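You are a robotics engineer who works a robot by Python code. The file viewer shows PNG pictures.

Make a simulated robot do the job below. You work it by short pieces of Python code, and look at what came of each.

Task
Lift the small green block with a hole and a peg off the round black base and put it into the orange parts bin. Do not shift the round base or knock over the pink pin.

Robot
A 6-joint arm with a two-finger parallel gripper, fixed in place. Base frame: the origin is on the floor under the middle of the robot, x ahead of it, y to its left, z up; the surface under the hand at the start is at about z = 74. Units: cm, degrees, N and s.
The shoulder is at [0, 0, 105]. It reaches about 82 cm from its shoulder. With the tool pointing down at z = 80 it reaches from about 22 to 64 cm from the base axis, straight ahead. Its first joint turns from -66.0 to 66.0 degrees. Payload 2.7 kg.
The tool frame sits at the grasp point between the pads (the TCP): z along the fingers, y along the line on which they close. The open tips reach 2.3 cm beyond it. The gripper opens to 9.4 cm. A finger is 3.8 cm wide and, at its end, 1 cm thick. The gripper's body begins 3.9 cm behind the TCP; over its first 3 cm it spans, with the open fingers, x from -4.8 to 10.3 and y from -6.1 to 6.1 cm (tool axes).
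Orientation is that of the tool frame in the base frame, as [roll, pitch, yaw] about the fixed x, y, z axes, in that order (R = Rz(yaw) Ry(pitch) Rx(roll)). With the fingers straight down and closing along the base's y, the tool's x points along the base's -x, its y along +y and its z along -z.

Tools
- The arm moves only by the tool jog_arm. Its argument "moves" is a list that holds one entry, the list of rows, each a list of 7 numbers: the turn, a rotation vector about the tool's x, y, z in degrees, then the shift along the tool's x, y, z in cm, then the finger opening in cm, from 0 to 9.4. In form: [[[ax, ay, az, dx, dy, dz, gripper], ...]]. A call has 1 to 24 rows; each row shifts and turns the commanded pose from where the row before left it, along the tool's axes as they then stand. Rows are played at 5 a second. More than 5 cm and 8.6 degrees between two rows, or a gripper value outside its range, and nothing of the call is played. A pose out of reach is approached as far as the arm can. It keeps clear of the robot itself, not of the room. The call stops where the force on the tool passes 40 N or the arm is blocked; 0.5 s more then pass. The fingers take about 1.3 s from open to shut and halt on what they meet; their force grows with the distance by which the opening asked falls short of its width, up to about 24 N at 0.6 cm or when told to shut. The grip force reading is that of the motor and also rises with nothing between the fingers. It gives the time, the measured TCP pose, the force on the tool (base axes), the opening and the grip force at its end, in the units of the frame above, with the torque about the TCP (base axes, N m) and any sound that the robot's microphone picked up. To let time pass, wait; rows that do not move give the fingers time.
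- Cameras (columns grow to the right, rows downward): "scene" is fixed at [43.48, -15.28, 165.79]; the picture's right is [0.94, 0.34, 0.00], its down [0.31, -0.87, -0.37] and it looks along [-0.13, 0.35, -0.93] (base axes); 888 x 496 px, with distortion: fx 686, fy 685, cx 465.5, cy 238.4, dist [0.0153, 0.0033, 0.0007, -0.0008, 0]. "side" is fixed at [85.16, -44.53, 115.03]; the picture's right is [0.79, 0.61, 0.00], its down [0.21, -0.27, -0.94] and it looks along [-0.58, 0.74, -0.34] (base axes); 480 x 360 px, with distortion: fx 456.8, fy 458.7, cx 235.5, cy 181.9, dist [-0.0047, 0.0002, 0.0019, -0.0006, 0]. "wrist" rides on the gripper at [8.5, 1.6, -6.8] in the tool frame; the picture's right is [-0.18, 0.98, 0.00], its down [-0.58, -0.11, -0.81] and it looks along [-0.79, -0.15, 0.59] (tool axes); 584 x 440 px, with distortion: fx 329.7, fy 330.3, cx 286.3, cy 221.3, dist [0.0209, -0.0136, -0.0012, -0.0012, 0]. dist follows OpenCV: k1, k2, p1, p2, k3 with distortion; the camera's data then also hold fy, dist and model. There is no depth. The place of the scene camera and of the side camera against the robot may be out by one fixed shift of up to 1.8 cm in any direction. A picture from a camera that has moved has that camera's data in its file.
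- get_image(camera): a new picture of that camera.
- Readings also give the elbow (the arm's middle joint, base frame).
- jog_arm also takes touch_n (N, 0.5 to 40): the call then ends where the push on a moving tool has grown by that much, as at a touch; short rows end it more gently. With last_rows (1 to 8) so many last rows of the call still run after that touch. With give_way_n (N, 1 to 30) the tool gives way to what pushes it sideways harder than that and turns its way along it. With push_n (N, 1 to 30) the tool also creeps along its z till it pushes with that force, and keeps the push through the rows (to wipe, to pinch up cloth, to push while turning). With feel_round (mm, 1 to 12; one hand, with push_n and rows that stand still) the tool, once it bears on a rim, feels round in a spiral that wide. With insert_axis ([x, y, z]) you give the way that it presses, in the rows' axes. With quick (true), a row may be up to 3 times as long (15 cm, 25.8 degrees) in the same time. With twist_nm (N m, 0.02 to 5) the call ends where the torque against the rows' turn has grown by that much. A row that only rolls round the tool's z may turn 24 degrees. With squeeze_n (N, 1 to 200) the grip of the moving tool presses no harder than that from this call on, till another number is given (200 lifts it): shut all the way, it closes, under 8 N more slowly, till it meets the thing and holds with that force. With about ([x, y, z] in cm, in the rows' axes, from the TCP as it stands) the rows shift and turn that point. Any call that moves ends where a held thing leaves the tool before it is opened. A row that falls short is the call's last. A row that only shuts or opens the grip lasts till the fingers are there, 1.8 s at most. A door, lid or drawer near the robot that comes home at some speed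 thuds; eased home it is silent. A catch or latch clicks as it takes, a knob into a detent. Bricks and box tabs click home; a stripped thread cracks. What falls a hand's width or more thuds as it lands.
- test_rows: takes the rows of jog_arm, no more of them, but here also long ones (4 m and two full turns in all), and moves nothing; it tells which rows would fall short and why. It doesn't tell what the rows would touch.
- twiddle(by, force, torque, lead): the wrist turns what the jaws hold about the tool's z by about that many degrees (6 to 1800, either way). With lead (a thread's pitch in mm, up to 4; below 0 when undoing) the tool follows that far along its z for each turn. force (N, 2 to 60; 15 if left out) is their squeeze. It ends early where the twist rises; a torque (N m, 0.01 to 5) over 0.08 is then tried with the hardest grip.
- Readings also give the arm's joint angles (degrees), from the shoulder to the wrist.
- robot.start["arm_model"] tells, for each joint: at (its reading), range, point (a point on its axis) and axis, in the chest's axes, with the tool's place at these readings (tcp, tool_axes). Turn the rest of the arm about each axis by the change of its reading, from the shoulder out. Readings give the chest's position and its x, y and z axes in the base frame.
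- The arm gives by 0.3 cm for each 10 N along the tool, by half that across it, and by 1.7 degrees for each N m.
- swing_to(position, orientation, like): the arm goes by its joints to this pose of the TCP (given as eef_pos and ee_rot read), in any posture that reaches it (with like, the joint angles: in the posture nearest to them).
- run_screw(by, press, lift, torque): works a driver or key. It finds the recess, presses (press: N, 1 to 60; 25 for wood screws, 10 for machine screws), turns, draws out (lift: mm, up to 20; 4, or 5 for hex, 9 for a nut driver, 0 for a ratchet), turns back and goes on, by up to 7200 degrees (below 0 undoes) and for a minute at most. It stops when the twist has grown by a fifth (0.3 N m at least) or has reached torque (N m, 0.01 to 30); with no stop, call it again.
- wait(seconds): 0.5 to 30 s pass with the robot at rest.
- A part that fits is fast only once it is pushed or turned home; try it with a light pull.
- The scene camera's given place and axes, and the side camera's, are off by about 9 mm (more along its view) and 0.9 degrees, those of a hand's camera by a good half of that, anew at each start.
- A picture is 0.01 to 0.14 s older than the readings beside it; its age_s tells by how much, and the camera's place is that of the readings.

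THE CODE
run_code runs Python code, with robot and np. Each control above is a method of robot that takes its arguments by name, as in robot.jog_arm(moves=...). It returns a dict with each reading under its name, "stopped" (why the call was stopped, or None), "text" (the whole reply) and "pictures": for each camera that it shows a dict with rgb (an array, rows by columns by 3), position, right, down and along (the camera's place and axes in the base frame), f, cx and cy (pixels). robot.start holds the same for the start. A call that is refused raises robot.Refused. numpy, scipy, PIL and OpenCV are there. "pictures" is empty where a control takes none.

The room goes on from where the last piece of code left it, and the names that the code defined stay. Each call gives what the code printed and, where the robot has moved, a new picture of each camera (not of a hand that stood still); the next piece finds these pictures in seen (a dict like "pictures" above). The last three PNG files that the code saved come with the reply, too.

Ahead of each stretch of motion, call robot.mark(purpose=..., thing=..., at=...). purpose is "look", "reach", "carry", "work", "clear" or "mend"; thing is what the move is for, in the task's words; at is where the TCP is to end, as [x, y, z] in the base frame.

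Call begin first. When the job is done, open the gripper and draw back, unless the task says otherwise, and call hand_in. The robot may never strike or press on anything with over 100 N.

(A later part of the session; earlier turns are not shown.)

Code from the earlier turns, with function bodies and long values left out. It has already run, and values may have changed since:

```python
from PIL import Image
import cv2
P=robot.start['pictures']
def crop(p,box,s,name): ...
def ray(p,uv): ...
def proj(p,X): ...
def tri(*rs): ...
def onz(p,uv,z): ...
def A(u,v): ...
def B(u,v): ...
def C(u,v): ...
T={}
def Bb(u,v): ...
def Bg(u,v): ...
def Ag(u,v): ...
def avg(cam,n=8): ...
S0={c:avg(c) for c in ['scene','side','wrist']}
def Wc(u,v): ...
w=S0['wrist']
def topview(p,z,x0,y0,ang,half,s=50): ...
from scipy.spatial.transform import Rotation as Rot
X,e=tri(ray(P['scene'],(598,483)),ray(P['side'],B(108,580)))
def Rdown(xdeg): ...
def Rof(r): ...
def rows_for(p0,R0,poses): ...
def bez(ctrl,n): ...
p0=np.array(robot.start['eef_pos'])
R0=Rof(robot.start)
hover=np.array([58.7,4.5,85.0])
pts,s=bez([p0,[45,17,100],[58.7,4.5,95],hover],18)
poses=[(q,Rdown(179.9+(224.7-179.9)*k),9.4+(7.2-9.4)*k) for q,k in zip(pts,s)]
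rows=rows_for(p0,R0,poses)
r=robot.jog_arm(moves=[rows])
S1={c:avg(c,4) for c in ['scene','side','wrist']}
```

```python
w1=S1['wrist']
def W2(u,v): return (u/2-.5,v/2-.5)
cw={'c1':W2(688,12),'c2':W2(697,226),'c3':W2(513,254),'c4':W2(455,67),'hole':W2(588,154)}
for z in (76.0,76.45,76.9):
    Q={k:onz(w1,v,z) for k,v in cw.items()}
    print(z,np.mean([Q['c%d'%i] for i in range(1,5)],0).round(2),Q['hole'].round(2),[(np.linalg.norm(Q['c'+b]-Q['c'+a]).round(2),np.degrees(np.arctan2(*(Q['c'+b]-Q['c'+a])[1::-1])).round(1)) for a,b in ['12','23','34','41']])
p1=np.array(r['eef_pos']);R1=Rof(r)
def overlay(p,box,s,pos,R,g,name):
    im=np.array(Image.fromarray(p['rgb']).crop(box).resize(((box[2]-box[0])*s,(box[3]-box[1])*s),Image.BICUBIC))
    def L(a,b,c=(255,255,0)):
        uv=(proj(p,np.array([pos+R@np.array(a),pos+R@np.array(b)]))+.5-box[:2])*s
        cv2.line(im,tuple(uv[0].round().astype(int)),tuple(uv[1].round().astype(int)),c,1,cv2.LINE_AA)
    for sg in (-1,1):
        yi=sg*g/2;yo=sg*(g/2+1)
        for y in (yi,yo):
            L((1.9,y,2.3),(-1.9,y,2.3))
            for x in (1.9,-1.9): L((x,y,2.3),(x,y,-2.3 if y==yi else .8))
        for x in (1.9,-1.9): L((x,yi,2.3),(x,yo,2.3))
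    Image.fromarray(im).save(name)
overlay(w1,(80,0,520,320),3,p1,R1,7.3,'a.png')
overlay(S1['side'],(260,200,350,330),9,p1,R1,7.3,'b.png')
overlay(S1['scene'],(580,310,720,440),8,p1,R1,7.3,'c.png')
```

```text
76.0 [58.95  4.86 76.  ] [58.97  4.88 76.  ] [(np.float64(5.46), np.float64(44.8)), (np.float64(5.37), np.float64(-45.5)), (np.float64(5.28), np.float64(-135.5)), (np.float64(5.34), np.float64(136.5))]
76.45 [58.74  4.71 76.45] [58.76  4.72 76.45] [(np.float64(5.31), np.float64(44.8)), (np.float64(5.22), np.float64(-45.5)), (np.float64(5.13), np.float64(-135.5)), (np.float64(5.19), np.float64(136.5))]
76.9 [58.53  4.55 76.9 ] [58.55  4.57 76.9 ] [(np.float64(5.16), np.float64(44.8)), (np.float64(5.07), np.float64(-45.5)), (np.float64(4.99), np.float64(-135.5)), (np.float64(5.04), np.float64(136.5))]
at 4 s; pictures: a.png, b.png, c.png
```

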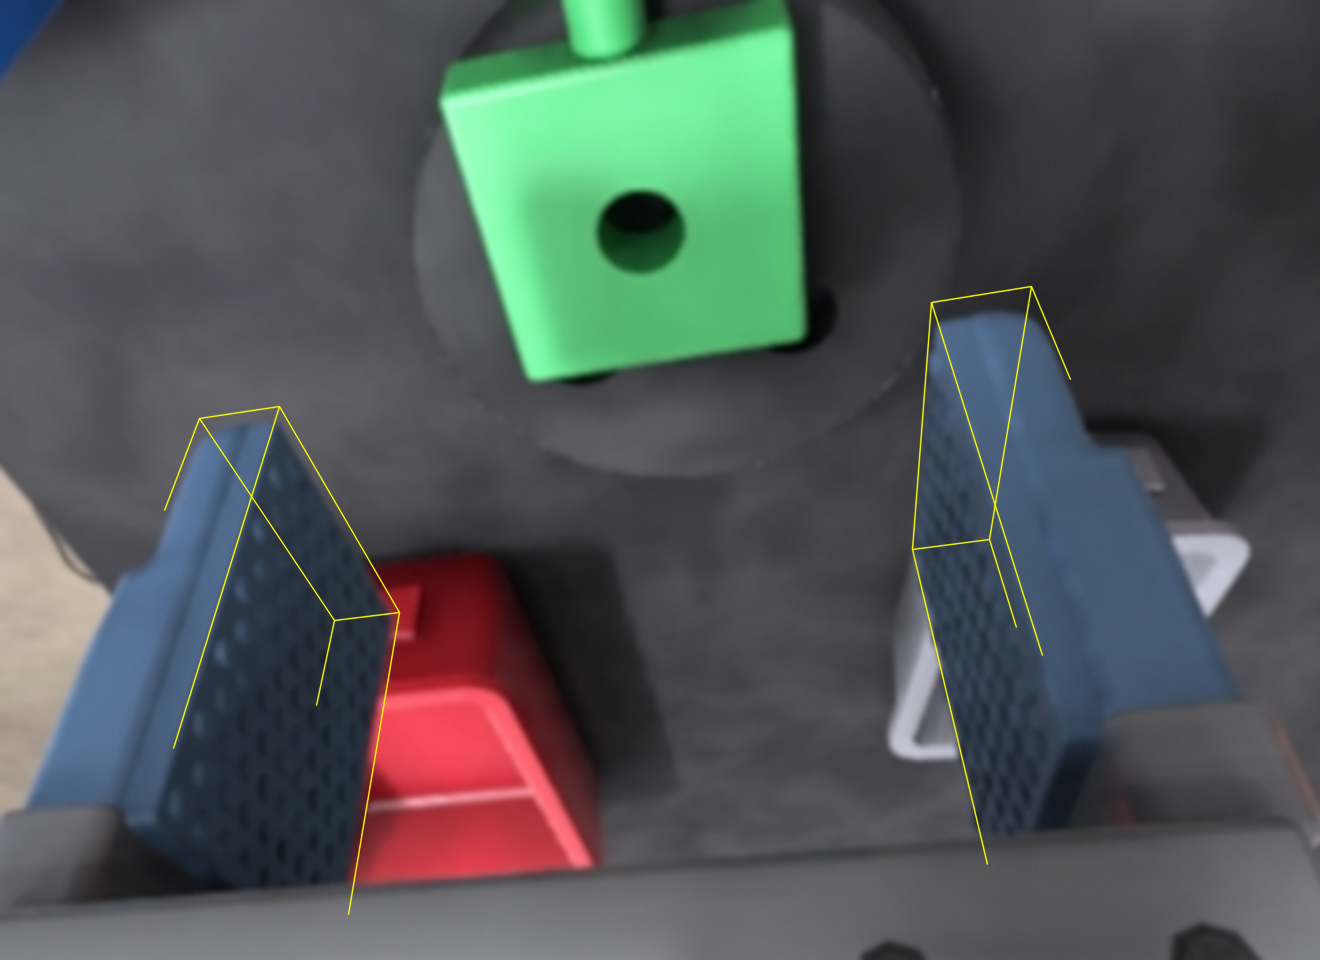

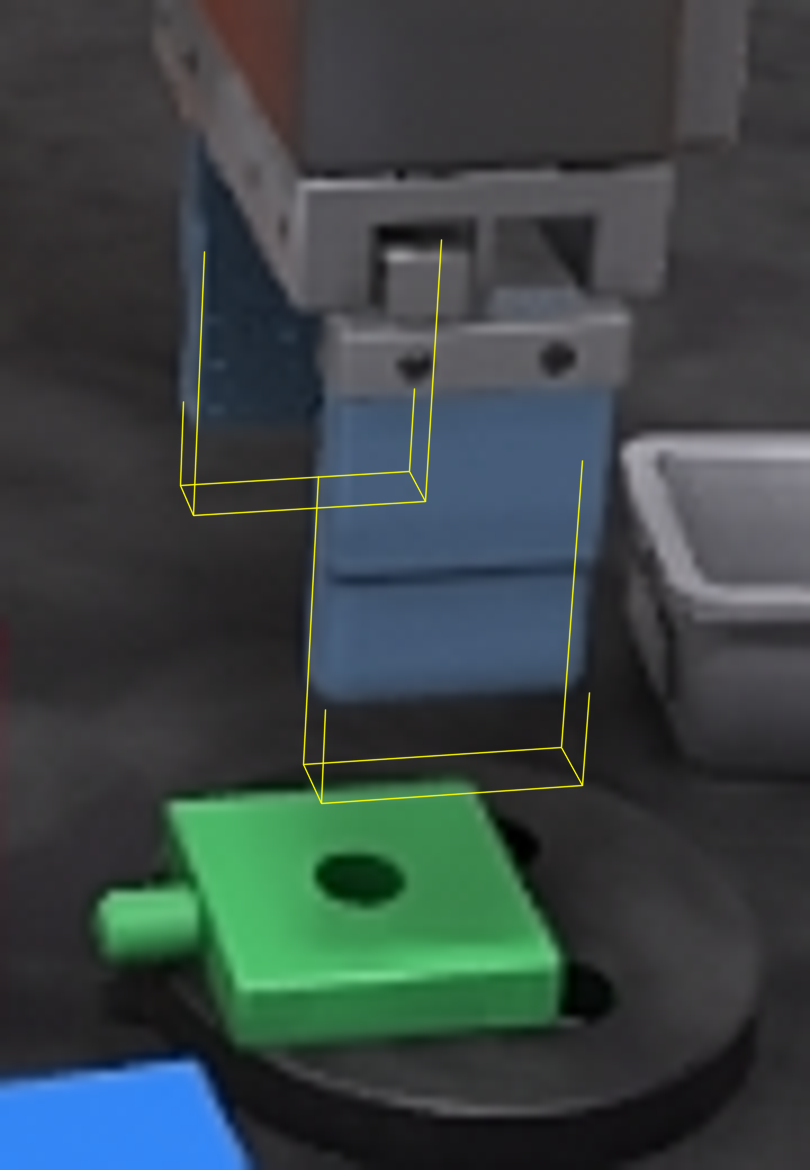

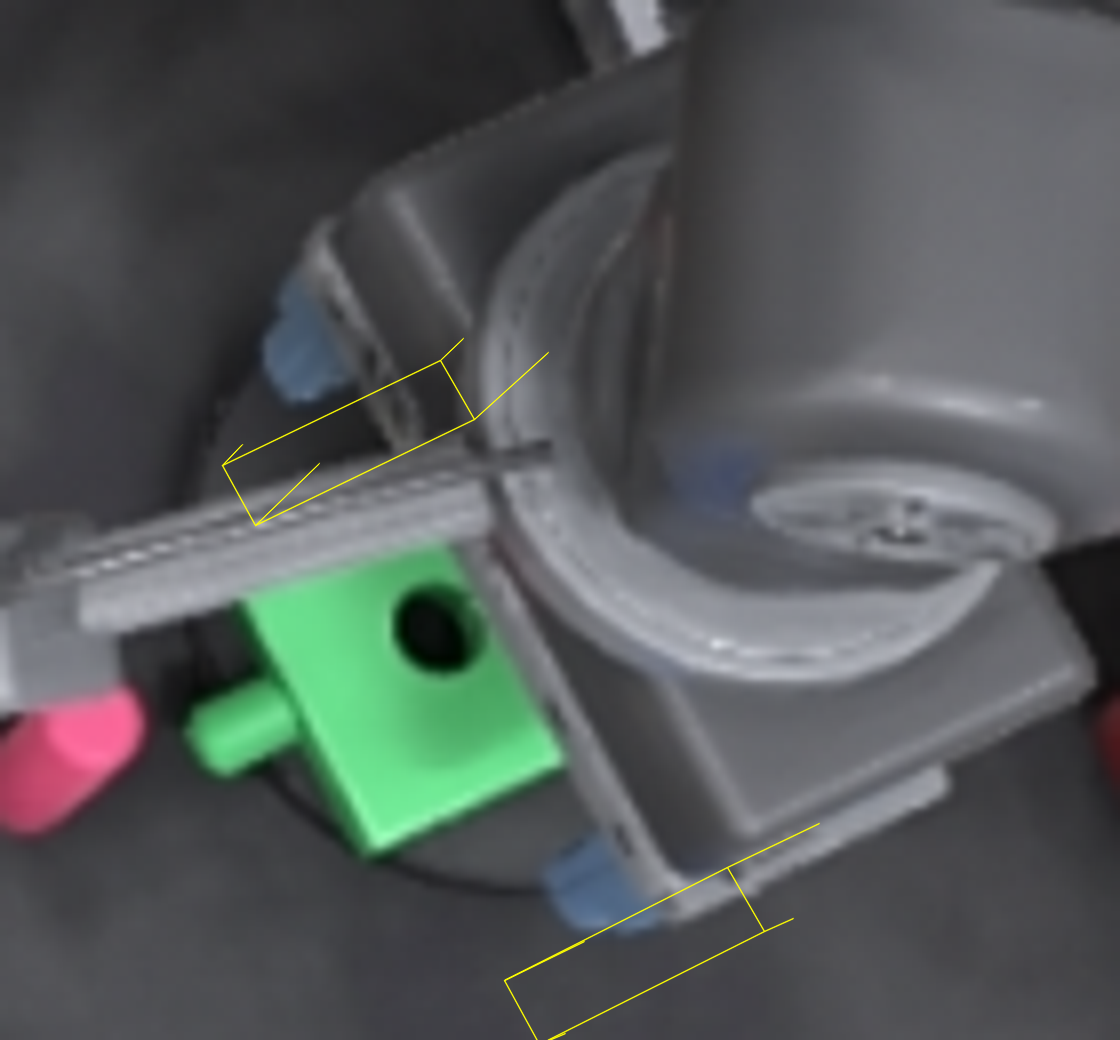

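```python
def As(u,v): return (580+u/8-.5,310+v/8-.5)
def Bs(u,v): return (260+u/9-.5,200+v/9-.5)
for a,b,t in [(As(297,405),Bs(195,432),(1.9,3.65,2.3)),(As(576,938),Bs(321,702),(1.9,-4.65,2.3)),(As(543,880),Bs(304,667),(1.9,-3.65,2.3))]:
    X,e=tri(ray(S1['scene'],a),ray(S1['side'],b)); off=X-(p1+R1@np.array(t))
    print(off.round(2),np.round(e,2),'block',(T['hole']-off).round(2),'pin',(T['pintop']-off).round(2))
# block thickness from the side camera
for top,bot in [('c4',B(453,530)),('c3',B(738,510))]:
    zs=np.linspace(.8,1.6,81); d=[np.linalg.norm(proj(P['side'],T[top]-[0,0,z])[0]-proj(P['side'],T[top])[0]-(np.array(bot)-np.array(B(452,479) if top=='c4' else B(741,457)))) for z in zs]
    print(top,zs[np.argmin(d)])
```

```text
[-0.37  1.41  0.9 ] [0.47 0.47] block [58.63  4.51 76.58] pin [53.4   0.39 81.1 ]
[-0.36  1.2   1.01] [0.36 0.36] block [58.62  4.72 76.48] pin [53.39  0.59 80.99]
[-0.31  1.11  1.04] [0.36 0.36] block [58.57  4.8  76.44] pin [53.34  0.68 80.96]
c4 1.03
c3 1.08
at 4 s; pictures: none, as the robot has not moved
```

```python
tgt=np.array([58.68,4.68,78.0])
frm=np.array([58.65,4.30,85.1])
pts,s=bez([frm,[58.68,4.68,82],tgt],7)
Rg=Rdown(224.8)
rows=rows_for(frm,Rg,[(q,Rg,7.2+(6.6-7.2)*k) for q,k in zip(pts,s)])
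robot.mark(purpose="reach",thing="small green block",at=tgt.tolist())
r=robot.jog_arm(moves=[rows]);print(r['text'])
S2={c:avg(c,4) for c in ['side','wrist']}
crop(S2['wrist'],(80,0,520,320),3,'a.png')
crop(S2['side'],(235,240,355,345),8,'b.png')
```

```text
t: 6.0
eef_pos: [58.78, 4.85, 77.93]
ee_rot: [180.0, -0.2, -135.2]
force: [0.3, 0.8, -0.5]
torque: [0.01, 0.0, -0.03]
finger_gap: 6.69
gripper_force: 0.1
joint angles: [-9.5, 72.6, 0.0, 53.9, -0.1, 53.7, -35.2]
elbow: [30.79, 5.14, 111.76]
joints allow a turn about the tool's z of: [200.0, -130.0]
chest position: [0.08, 0.01, 104.94]
chest axes: [[1.0, 0.0, 0.0], [0.0, 1.0, 0.0], [0.0, 0.0, 1.0]]
at 6 s; pictures: scene, wrist, side, a.png, b.png
```

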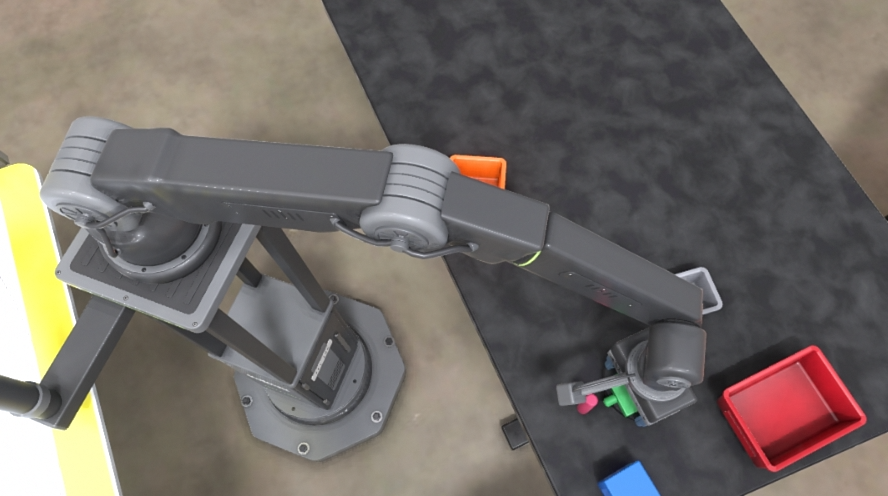

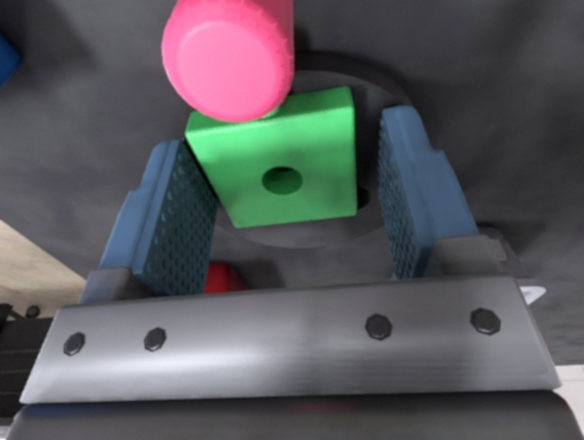

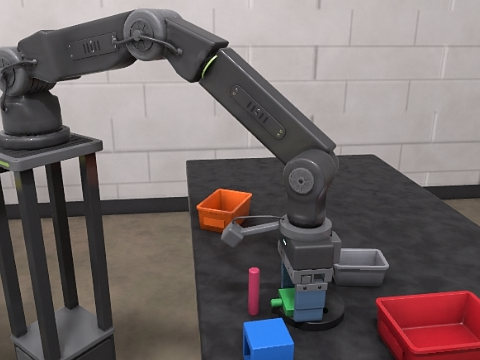

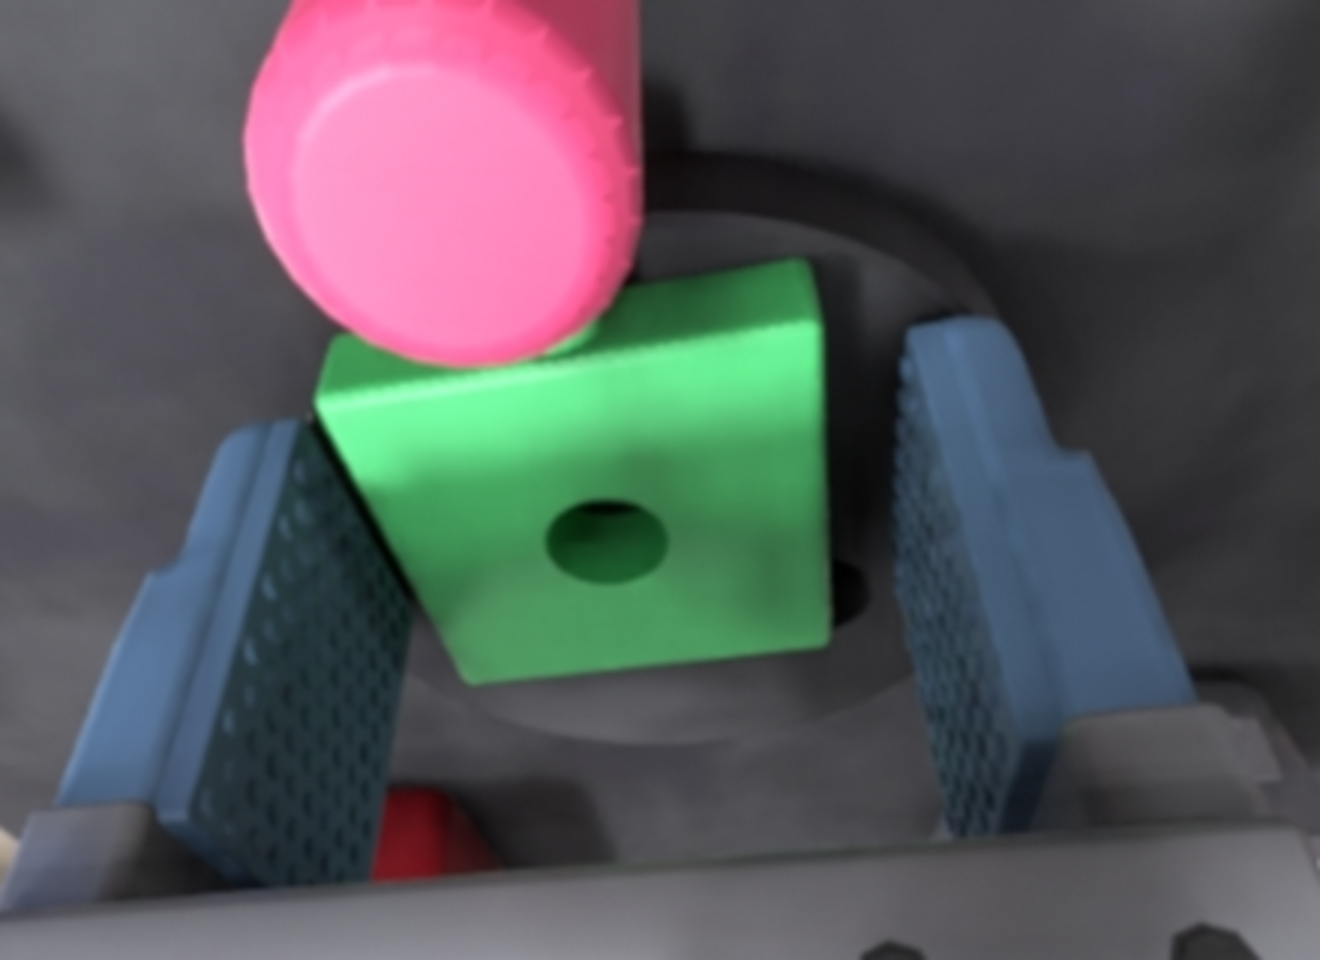

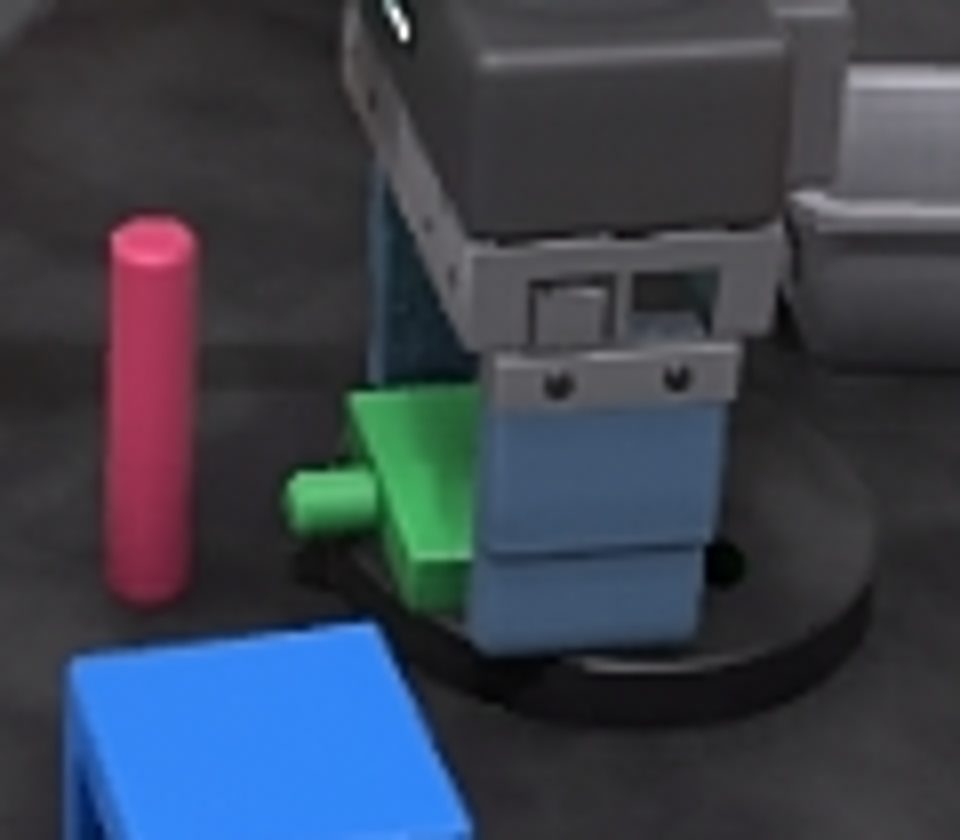

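```python
w2=S2['wrist'];p2=np.array(r['eef_pos']);R2=Rof(r)
def W3(u,v): return (80+u/3-.5,v/3-.5)
c2={'c1':W3(822,322),'c2':W3(831,643),'c3':W3(468,686),'c4':W3(316,407),'hole':W3(607,541)}
for k in c2:
    X,e=tri(ray(w1,cw[k]),ray(w2,c2[k]));print(k,X.round(2),np.round(e,2),(R2.T@(X-p2)).round(2),(R2.T@(onz(w2,c2[k],76.47)-p2)).round(2))
# finger inner edges in tool frame
def ontool(p,pos,R,uv,ax,val):
    o,d=ray(p,uv);o=R.T@(o-pos);d=R.T@d;return o+d*(val-o[ax])/d[ax]
for uv in [(305,422),(412,610),(910,330),(893,545)]:
    print(uv,ontool(w2,p2,R2,W3(*uv),2,2.25).round(2))
```

```text
c1 [54.91  4.47 76.95] [0.03 0.03] [3.01 2.45 0.99] [2.66 2.47 1.47]
c2 [58.81  8.42 76.4 ] [0.02 0.02] [-2.54  2.51  1.52] [-2.44  2.48  1.45]
c3 [62.35  4.64 76.56] [0.01 0.01] [-2.39 -2.67  1.36] [-2.51 -2.72  1.45]
c4 [58.65  1.05 76.71] [0.01 0.01] [ 2.77 -2.61  1.23] [ 2.6  -2.74  1.47]
hole [58.72  4.65 76.57] [0.03 0.03] [ 0.18 -0.09  1.36] [ 0.09 -0.15  1.46]
(305, 422) [ 1.85 -3.37  2.25]
(412, 610) [-1.62 -3.35  2.25]
(910, 330) [1.83 3.46 2.25]
(893, 545) [-1.51  3.4   2.25]
at 6 s; pictures: none, as the robot has not moved
```

```python
robot.mark(purpose="reach",thing="small green block",at=[58.85,4.78,78.05])
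r=robot.jog_arm(moves=[[[0,0,0,0,-0.1,-0.12,5.7],[0,0,0,0,0,0,4.2]]]);print(r['text'])
rg=r
if 4.7<r['finger_gap']<5.4 and r['gripper_force']>12:
    pa=np.array(r['eef_pos'])
    end=np.array([30.29,23.2,84.5])
    pts,s=bez([pa,pa+[0,0,11],pa+[0,0,14],[36,19.5,91],end],22)
    k=np.clip((s-0.17)/0.78,0,1); k=k*k*(3-2*k)
    poses=[(q,Rdown(224.8+(285.8-224.8)*kk),4.2) for q,kk in zip(pts,k)]
    rows=rows_for(pa,Rg,poses)
    print(np.c_[np.round(pts,1),k.round(2)],max(np.linalg.norm(x[3:6]) for x in rows),max(abs(x[2]) for x in rows))
    t=robot.test_rows(moves=[rows])['text'];print(t)
    if 'every row is in reach' in t and max(abs(x[2]) for x in rows)<8.6:
        robot.mark(purpose="carry",thing="small green block",at=end.tolist())
        r=robot.jog_arm(moves=[rows]);print(r['text'])
        S3={c:avg(c,4) for c in ['scene','side','wrist']}
        crop(S3['wrist'],(80,0,520,320),3,'a.png')
        crop(S3['side'],(175,135,285,245),8,'b.png')
```

```text
t: 6.8
eef_pos: [58.92, 4.83, 78.03]
ee_rot: [180.0, -0.2, -135.2]
force: [-0.8, 0.4, -0.6]
torque: [-0.01, -0.01, -0.01]
finger_gap: 5.16
gripper_force: 23.1
joint angles: [-9.4, 72.7, 0.0, 53.5, -0.1, 54.0, -35.3]
elbow: [30.92, 4.86, 111.69]
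joints allow a turn about the tool's z of: [200.0, -130.0]
chest position: [0.08, 0.01, 104.94]
chest axes: [[1.0, 0.0, 0.0], [0.0, 1.0, 0.0], [0.0, 0.0, 1.0]]
[[5.89e+01 4.80e+00 7.82e+01 0.00e+00]
 [5.89e+01 4.80e+00 7.89e+01 0.00e+00]
 [5.89e+01 4.80e+00 8.00e+01 0.00e+00]
 [5.89e+01 4.90e+00 8.15e+01 0.00e+00]
 [5.87e+01 5.00e+00 8.33e+01 0.00e+00]
 [5.82e+01 5.30e+00 8.54e+01 0.00e+00]
 [5.69e+01 6.10e+00 8.73e+01 2.00e-02]
 [5.50e+01 7.30e+00 8.87e+01 7.00e-02]
 [5.27e+01 8.80e+00 8.95e+01 1.50e-01]
 [5.01e+01 1.05e+01 8.98e+01 2.60e-01]
 [4.76e+01 1.21e+01 8.99e+01 3.90e-01]
 [4.50e+01 1.38e+01 8.97e+01 5.20e-01]
 [4.25e+01 1.54e+01 8.94e+01 6.50e-01]
 [4.01e+01 1.69e+01 8.90e+01 7.70e-01]
 [3.78e+01 1.83e+01 8.84e+01 8.70e-01]
 [3.58e+01 1.96e+01 8.78e+01 9.30e-01]
 [3.41e+01 2.07e+01 8.71e+01 9.80e-01]
 [3.27e+01 2.17e+01 8.64e+01 1.00e+00]
 [3.16e+01 2.24e+01 8.57e+01 1.00e+00]
 [3.08e+01 2.28e+01 8.51e+01 1.00e+00]
 [3.04e+01 2.31e+01 8.46e+01 1.00e+00]
 [3.03e+01 2.32e+01 8.45e+01 1.00e+00]] 3.0677066042892696 8.2914
every row is in reach
t: 11.4
eef_pos: [30.22, 23.18, 84.54]
ee_rot: [179.7, -0.2, -74.2]
force: [-0.9, 0.4, 0.3]
torque: [0.0, -0.02, -0.01]
finger_gap: 5.15
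gripper_force: 22.8
joint angles: [-44.8, 36.1, 0.0, 117.7, -0.2, 26.5, -60.6]
elbow: [14.93, 14.84, 129.27]
joints allow a turn about the tool's z of: [230.0, -110.0]
chest position: [0.08, 0.01, 104.94]
chest axes: [[1.0, 0.0, 0.0], [0.0, 1.0, 0.0], [0.0, 0.0, 1.0]]
at 11 s; pictures: scene, wrist, side, a.png, b.png
```

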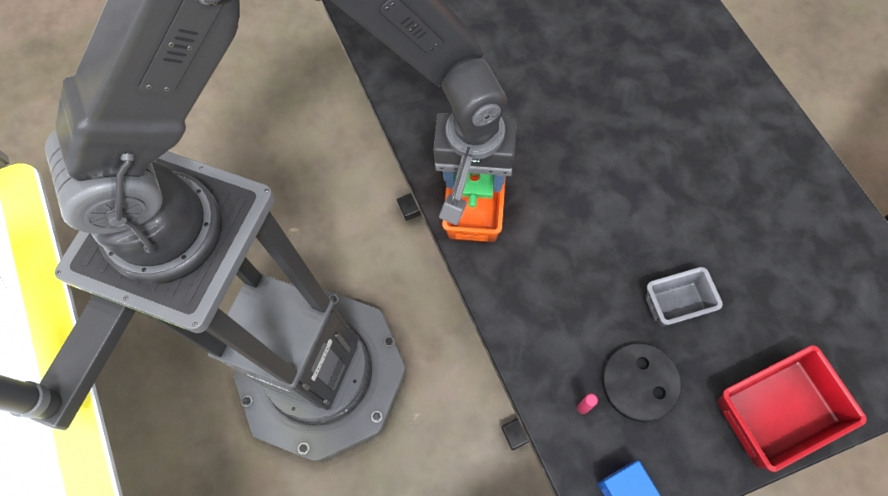

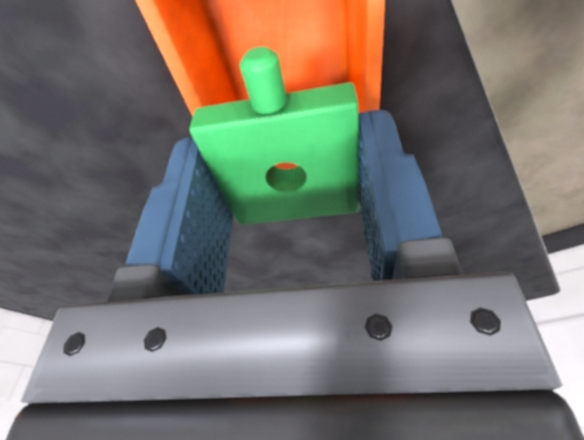

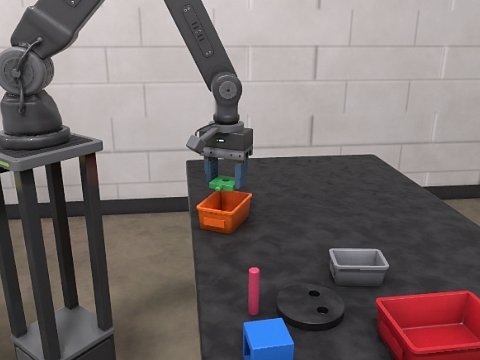

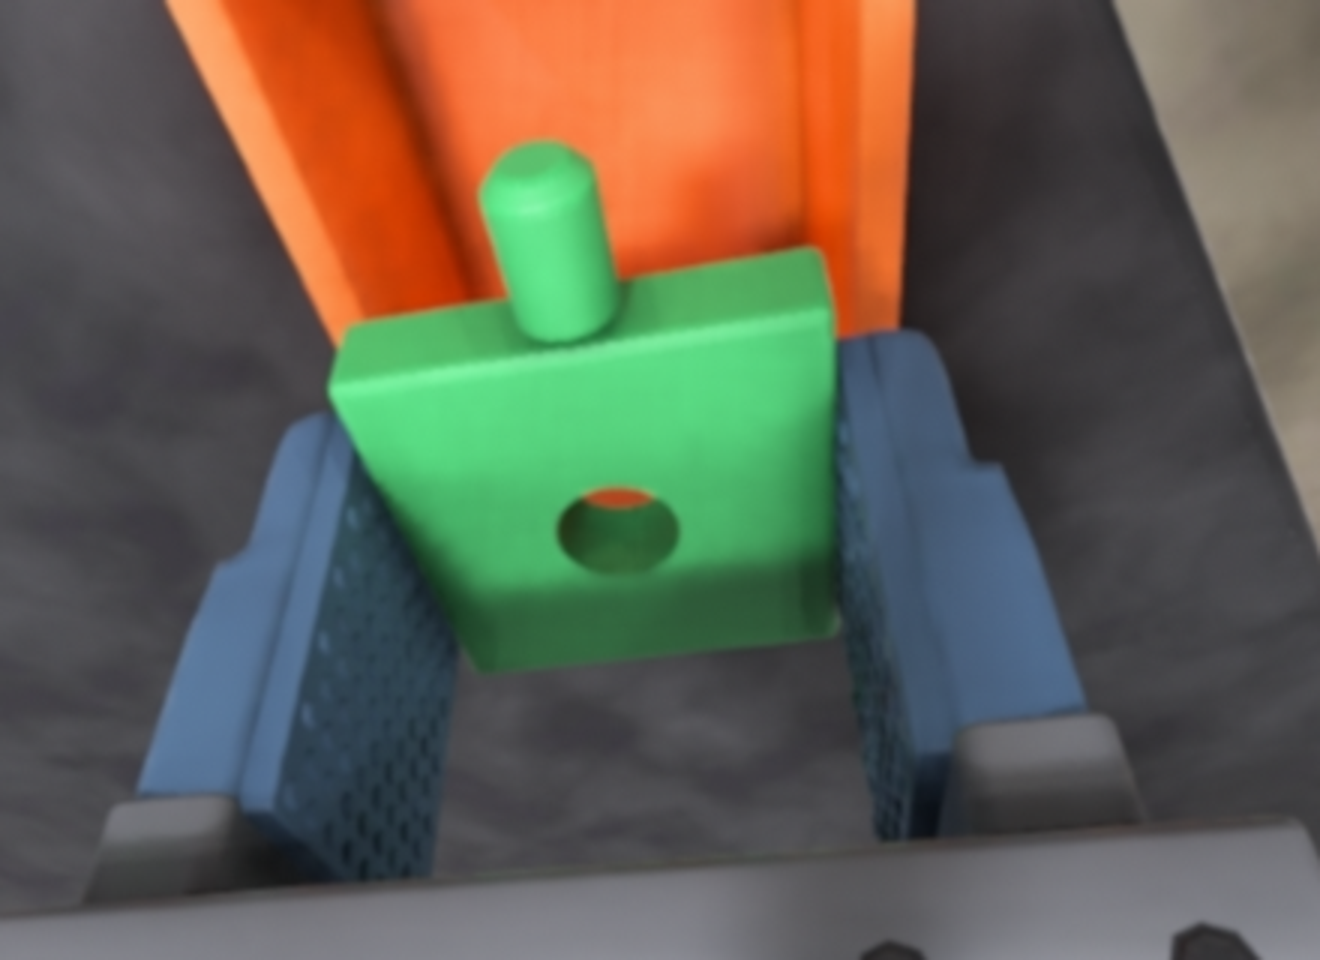

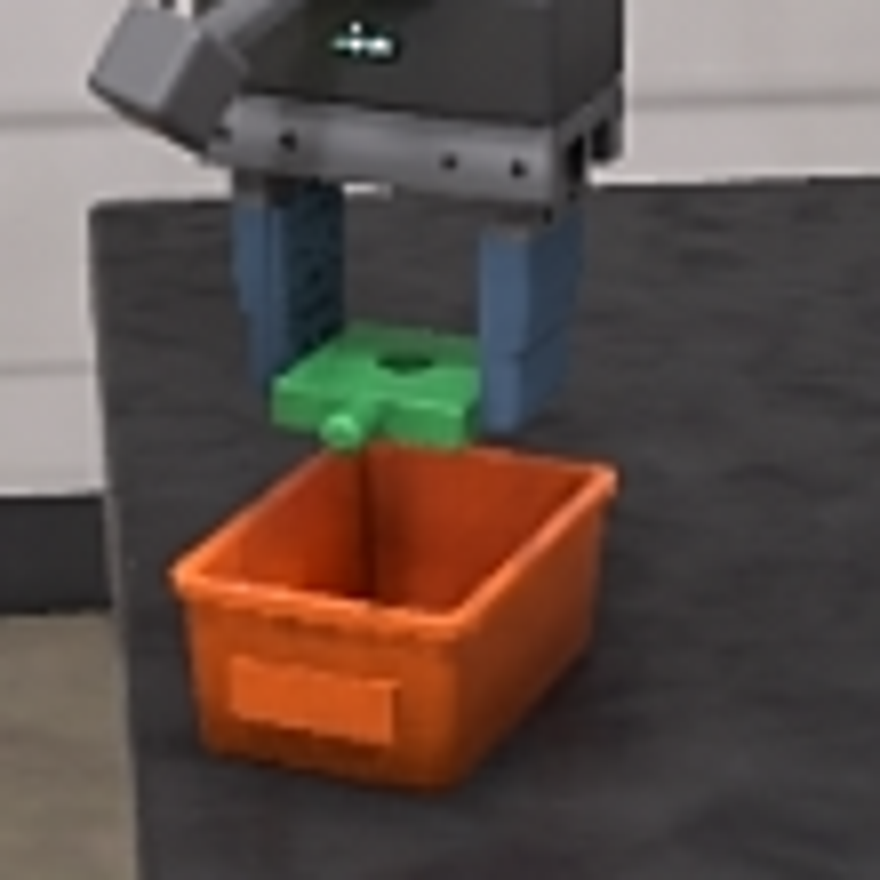

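```python
np.set_printoptions(suppress=True)
w3=S3['wrist'];p3=np.array(r['eef_pos']);R3=Rof(r)
Rb=Rdown(285.8)
for z in (78.7,78.95,79.2):
    print(z)
    for n,uv in [('outL',(168,3)),('outL',(335,338)),('inL',(224,3)),('inL',(362,312)),('inR',(864,3)),('inR',(856,330)),('outR',(916,3)),('outR',(901,322))]:
        print('  ',n,(Rb.T@(onz(w3,W3(*uv),z)-p3)).round(2))
for n,uv in [('fL',(372,3)),('fL',(470,290)),('fR',(803,3)),('fR',(806,235))]:
    print('  ',n,(Rb.T@(onz(w3,W3(*uv),74.3)-p3)).round(2))
for uv in [(329,388),(833,308),(838,632),(478,673)]:
    print('blk',ontool(w3,p3,R3,W3(*uv),2,1.55).round(2))
def Bk(u,v): return (175+u/8-.5,135+v/8-.5)
crop(S3['scene'],(430,140,530,250),9,'a.png')
print('bin centre from the start wrist view', Rb.T@(np.array([30.5,22.45,78.95])-p3))
```

```text
78.7
   outL [ 4.75 -4.16  5.84]
   outL [ 0.28 -4.13  5.84]
   inL [ 4.63 -3.54  5.84]
   inL [ 0.62 -3.56  5.84]
   inR [3.3  3.6  5.84]
   inR [-1.02  3.53  5.84]
   outR [3.19 4.18 5.84]
   outR [-1.01  4.18  5.84]
78.95
   outL [ 4.82 -4.05  5.59]
   outL [ 0.44 -4.01  5.59]
   inL [ 4.7  -3.44  5.59]
   inL [ 0.77 -3.46  5.59]
   inR [3.4  3.56 5.59]
   inR [-0.84  3.5   5.59]
   outR [3.29 4.13 5.59]
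   outR [-0.83  4.13  5.59]
79.2
   outL [ 4.89 -3.93  5.34]
   outL [ 0.6  -3.9   5.34]
   inL [ 4.78 -3.33  5.34]
   inL [ 0.92 -3.35  5.34]
   inR [3.5  3.53 5.34]
   inR [-0.66  3.46  5.34]
   outR [3.39 4.08 5.34]
   outR [-0.64  4.09  5.34]
   fL [ 2.94 -3.13 10.24]
   fL [-1.97 -3.14 10.24]
   fR [ 1.73  3.34 10.24]
   fR [-2.05  3.25 10.24]
blk [ 2.43 -2.49  1.55]
blk [2.43 2.68 1.55]
blk [-2.69  2.68  1.55]
blk [-2.71 -2.48  1.55]
bin centre from the start wrist view [ 0.7786576  -0.07065646  5.59      ]
at 11 s; pictures: a.png
```

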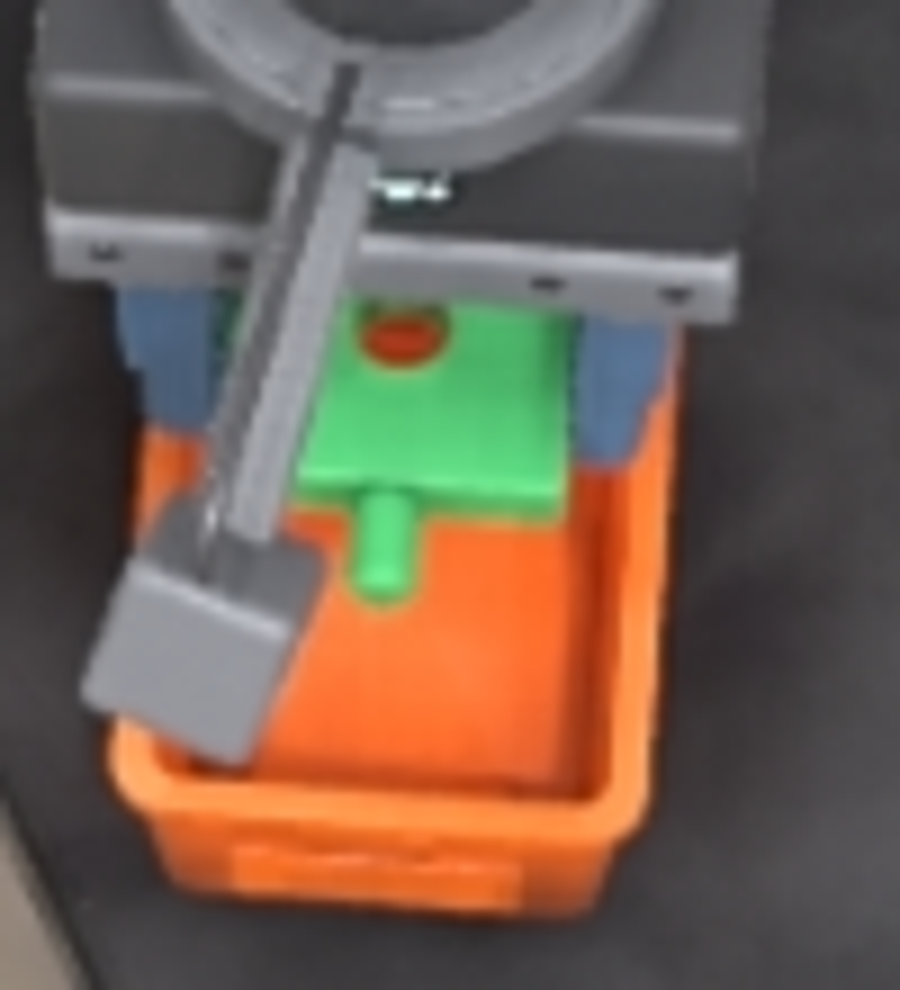

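```python
tgt=np.array([p3[0],p3[1],81.42])
pts,s=bez([p3,tgt],5)
rows=rows_for(p3,Rb,[(q,Rb,4.2) for q in pts])
robot.mark(purpose="carry",thing="small green block",at=tgt.round(2).tolist())
r=robot.jog_arm(moves=[rows],touch_n=4);print(r['text'])
S4={c:avg(c,4) for c in ['scene','side','wrist']}
crop(S4['wrist'],(80,0,520,320),3,'a.png')
crop(S4['side'],(175,135,285,245),8,'b.png')
crop(S4['scene'],(430,140,530,250),9,'c.png')
```

```text
t: 13.3
eef_pos: [30.34, 23.1, 81.33]
ee_rot: [179.7, -0.2, -74.2]
force: [-0.1, -0.4, 0.3]
torque: [-0.02, 0.0, 0.01]
finger_gap: 5.15
gripper_force: 23.0
joint angles: [-44.9, 41.4, 0.0, 116.6, -0.2, 22.3, -60.7]
elbow: [16.59, 16.53, 127.16]
joints allow a turn about the tool's z of: [230.0, -110.0]
chest position: [0.08, 0.01, 104.94]
chest axes: [[1.0, 0.0, 0.0], [0.0, 1.0, 0.0], [0.0, 0.0, 1.0]]
at 13 s; pictures: scene, wrist, side, a.png, b.png, c.png
```

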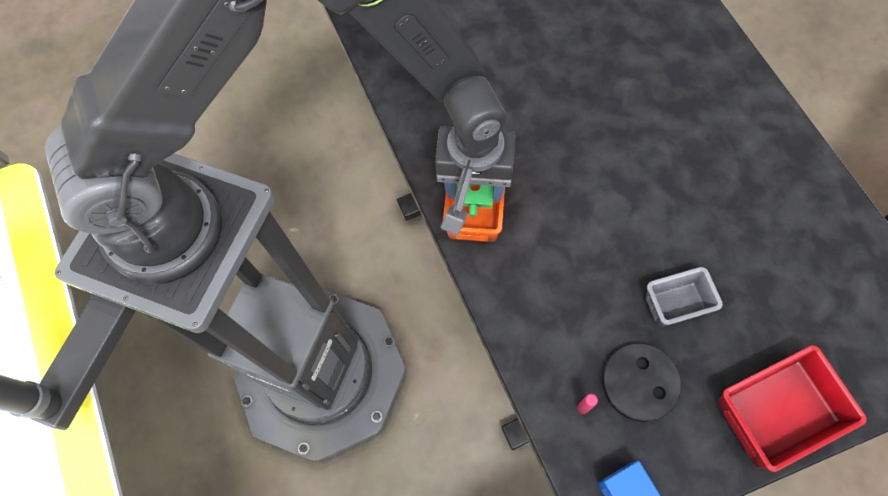

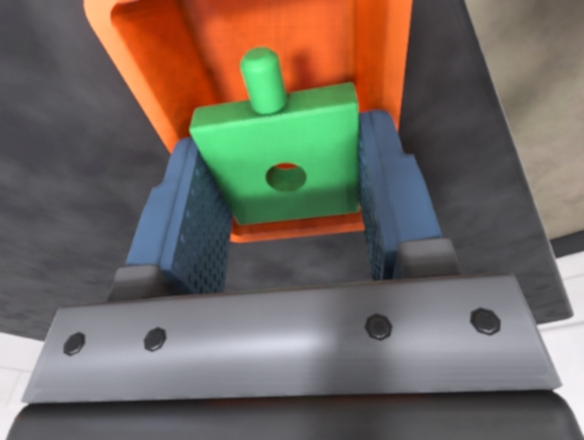

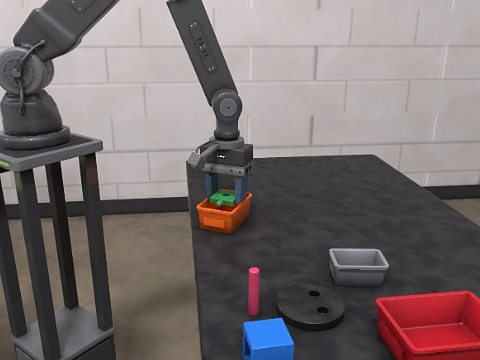

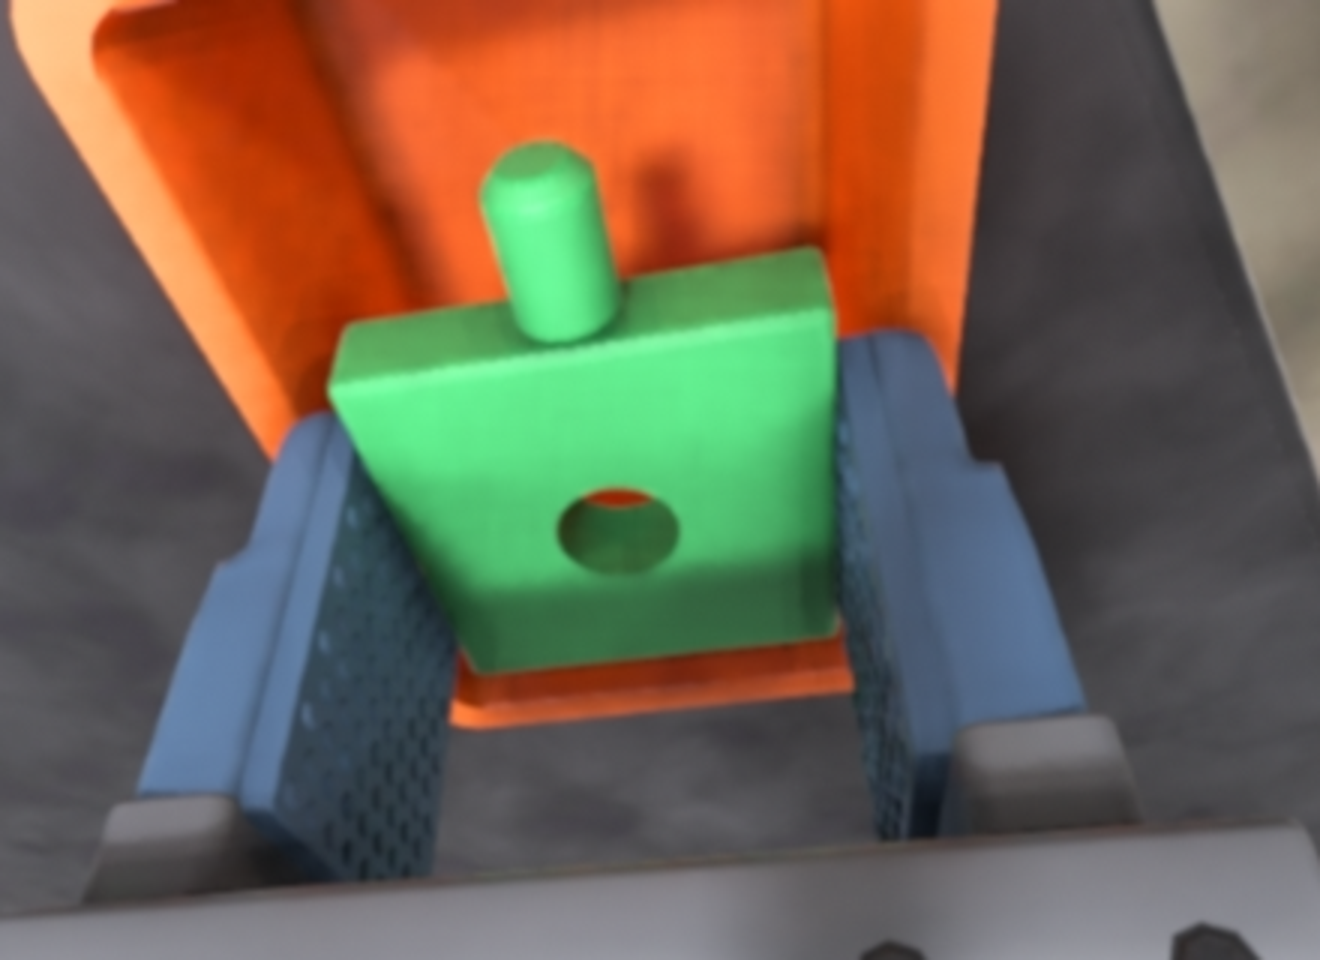

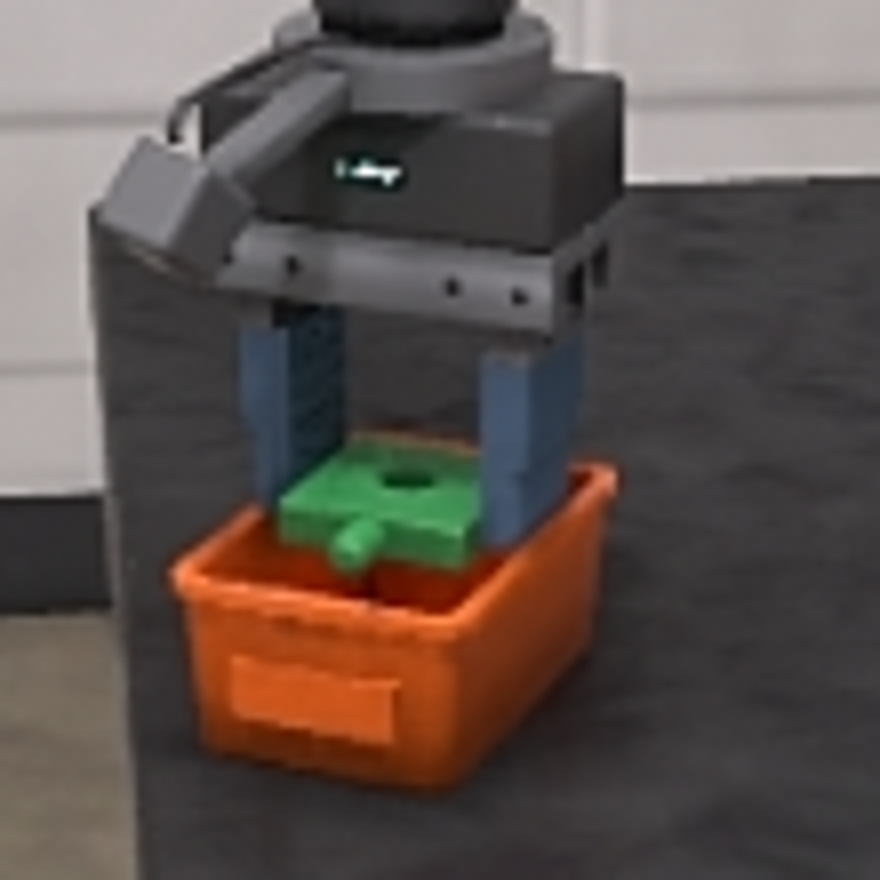

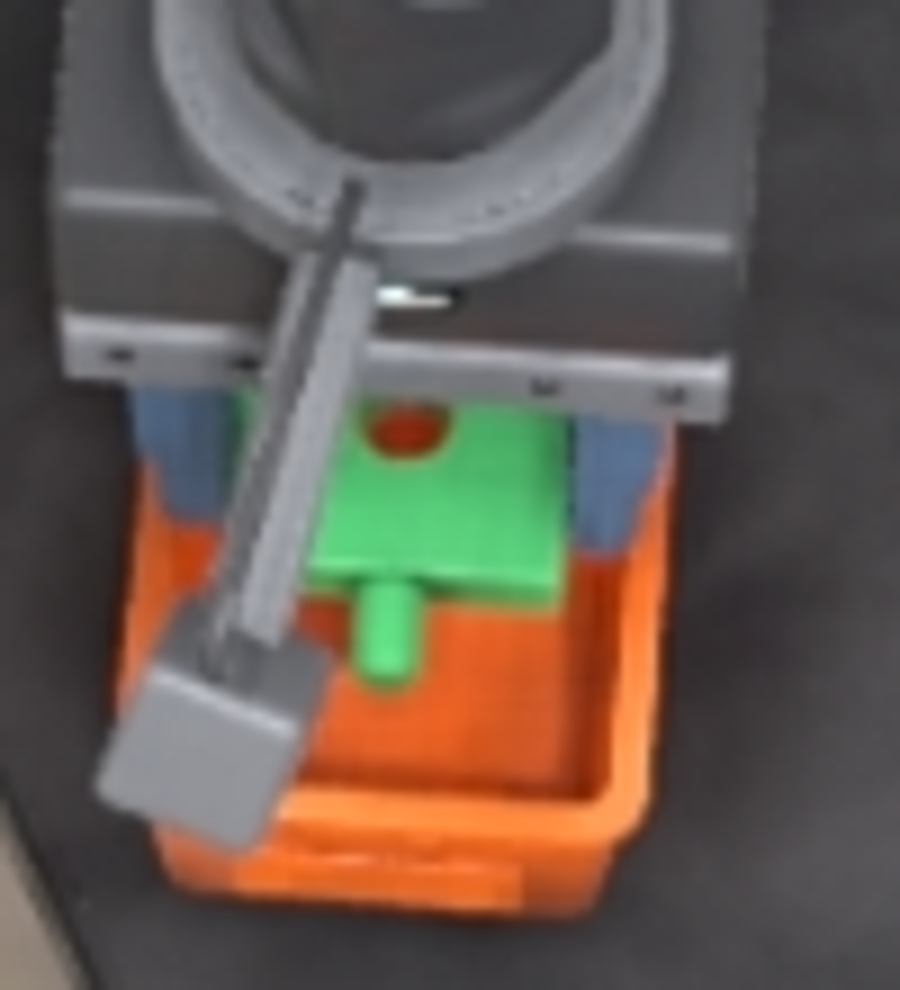

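```python
p4=np.array(r['eef_pos'])
up=p4+[0,0,18]
pts,s=bez([p4,up],9)
rows=[[0,0,0,0,0,0,6.2],[0,0,0,0,0,0,6.2]]+rows_for(p4,Rb,[(q,Rb,6.2+3.2*min(1,k*1.6)) for q,k in zip(pts,s)])
robot.mark(purpose="clear",thing="small green block",at=up.round(2).tolist())
r=robot.jog_arm(moves=[rows]);print(r['text'])
S5={c:avg(c,8) for c in ['scene','side']}
def pair(c,box,s,name):
    ims=[np.array(Image.fromarray(S[c]['rgb']).crop(box).resize(((box[2]-box[0])*s,(box[3]-box[1])*s),Image.BICUBIC)) for S in (S0,S5)]
    Image.fromarray(np.hstack(ims)).save(name)
pair('scene',(430,140,530,250),7,'a.png')
pair('scene',(560,320,700,440),5,'b.png')
pair('side',(190,180,360,350),4,'c.png')
```

```text
t: 16.3
eef_pos: [30.23, 23.43, 99.41]
ee_rot: [-180.0, -0.1, -74.4]
force: [-0.6, -0.3, -0.2]
torque: [0.0, -0.01, -0.02]
finger_gap: 9.2
gripper_force: 0.0
joint angles: [-45.0, 16.0, 0.0, 113.9, -0.1, 50.1, -60.6]
elbow: [8.35, 8.3, 135.13]
joints allow a turn about the tool's z of: [230.0, -110.0]
chest position: [0.08, 0.01, 104.94]
chest axes: [[1.0, 0.0, 0.0], [0.0, 1.0, 0.0], [0.0, 0.0, 1.0]]
at 16 s; pictures: scene, wrist, side, a.png, b.png, c.png
```

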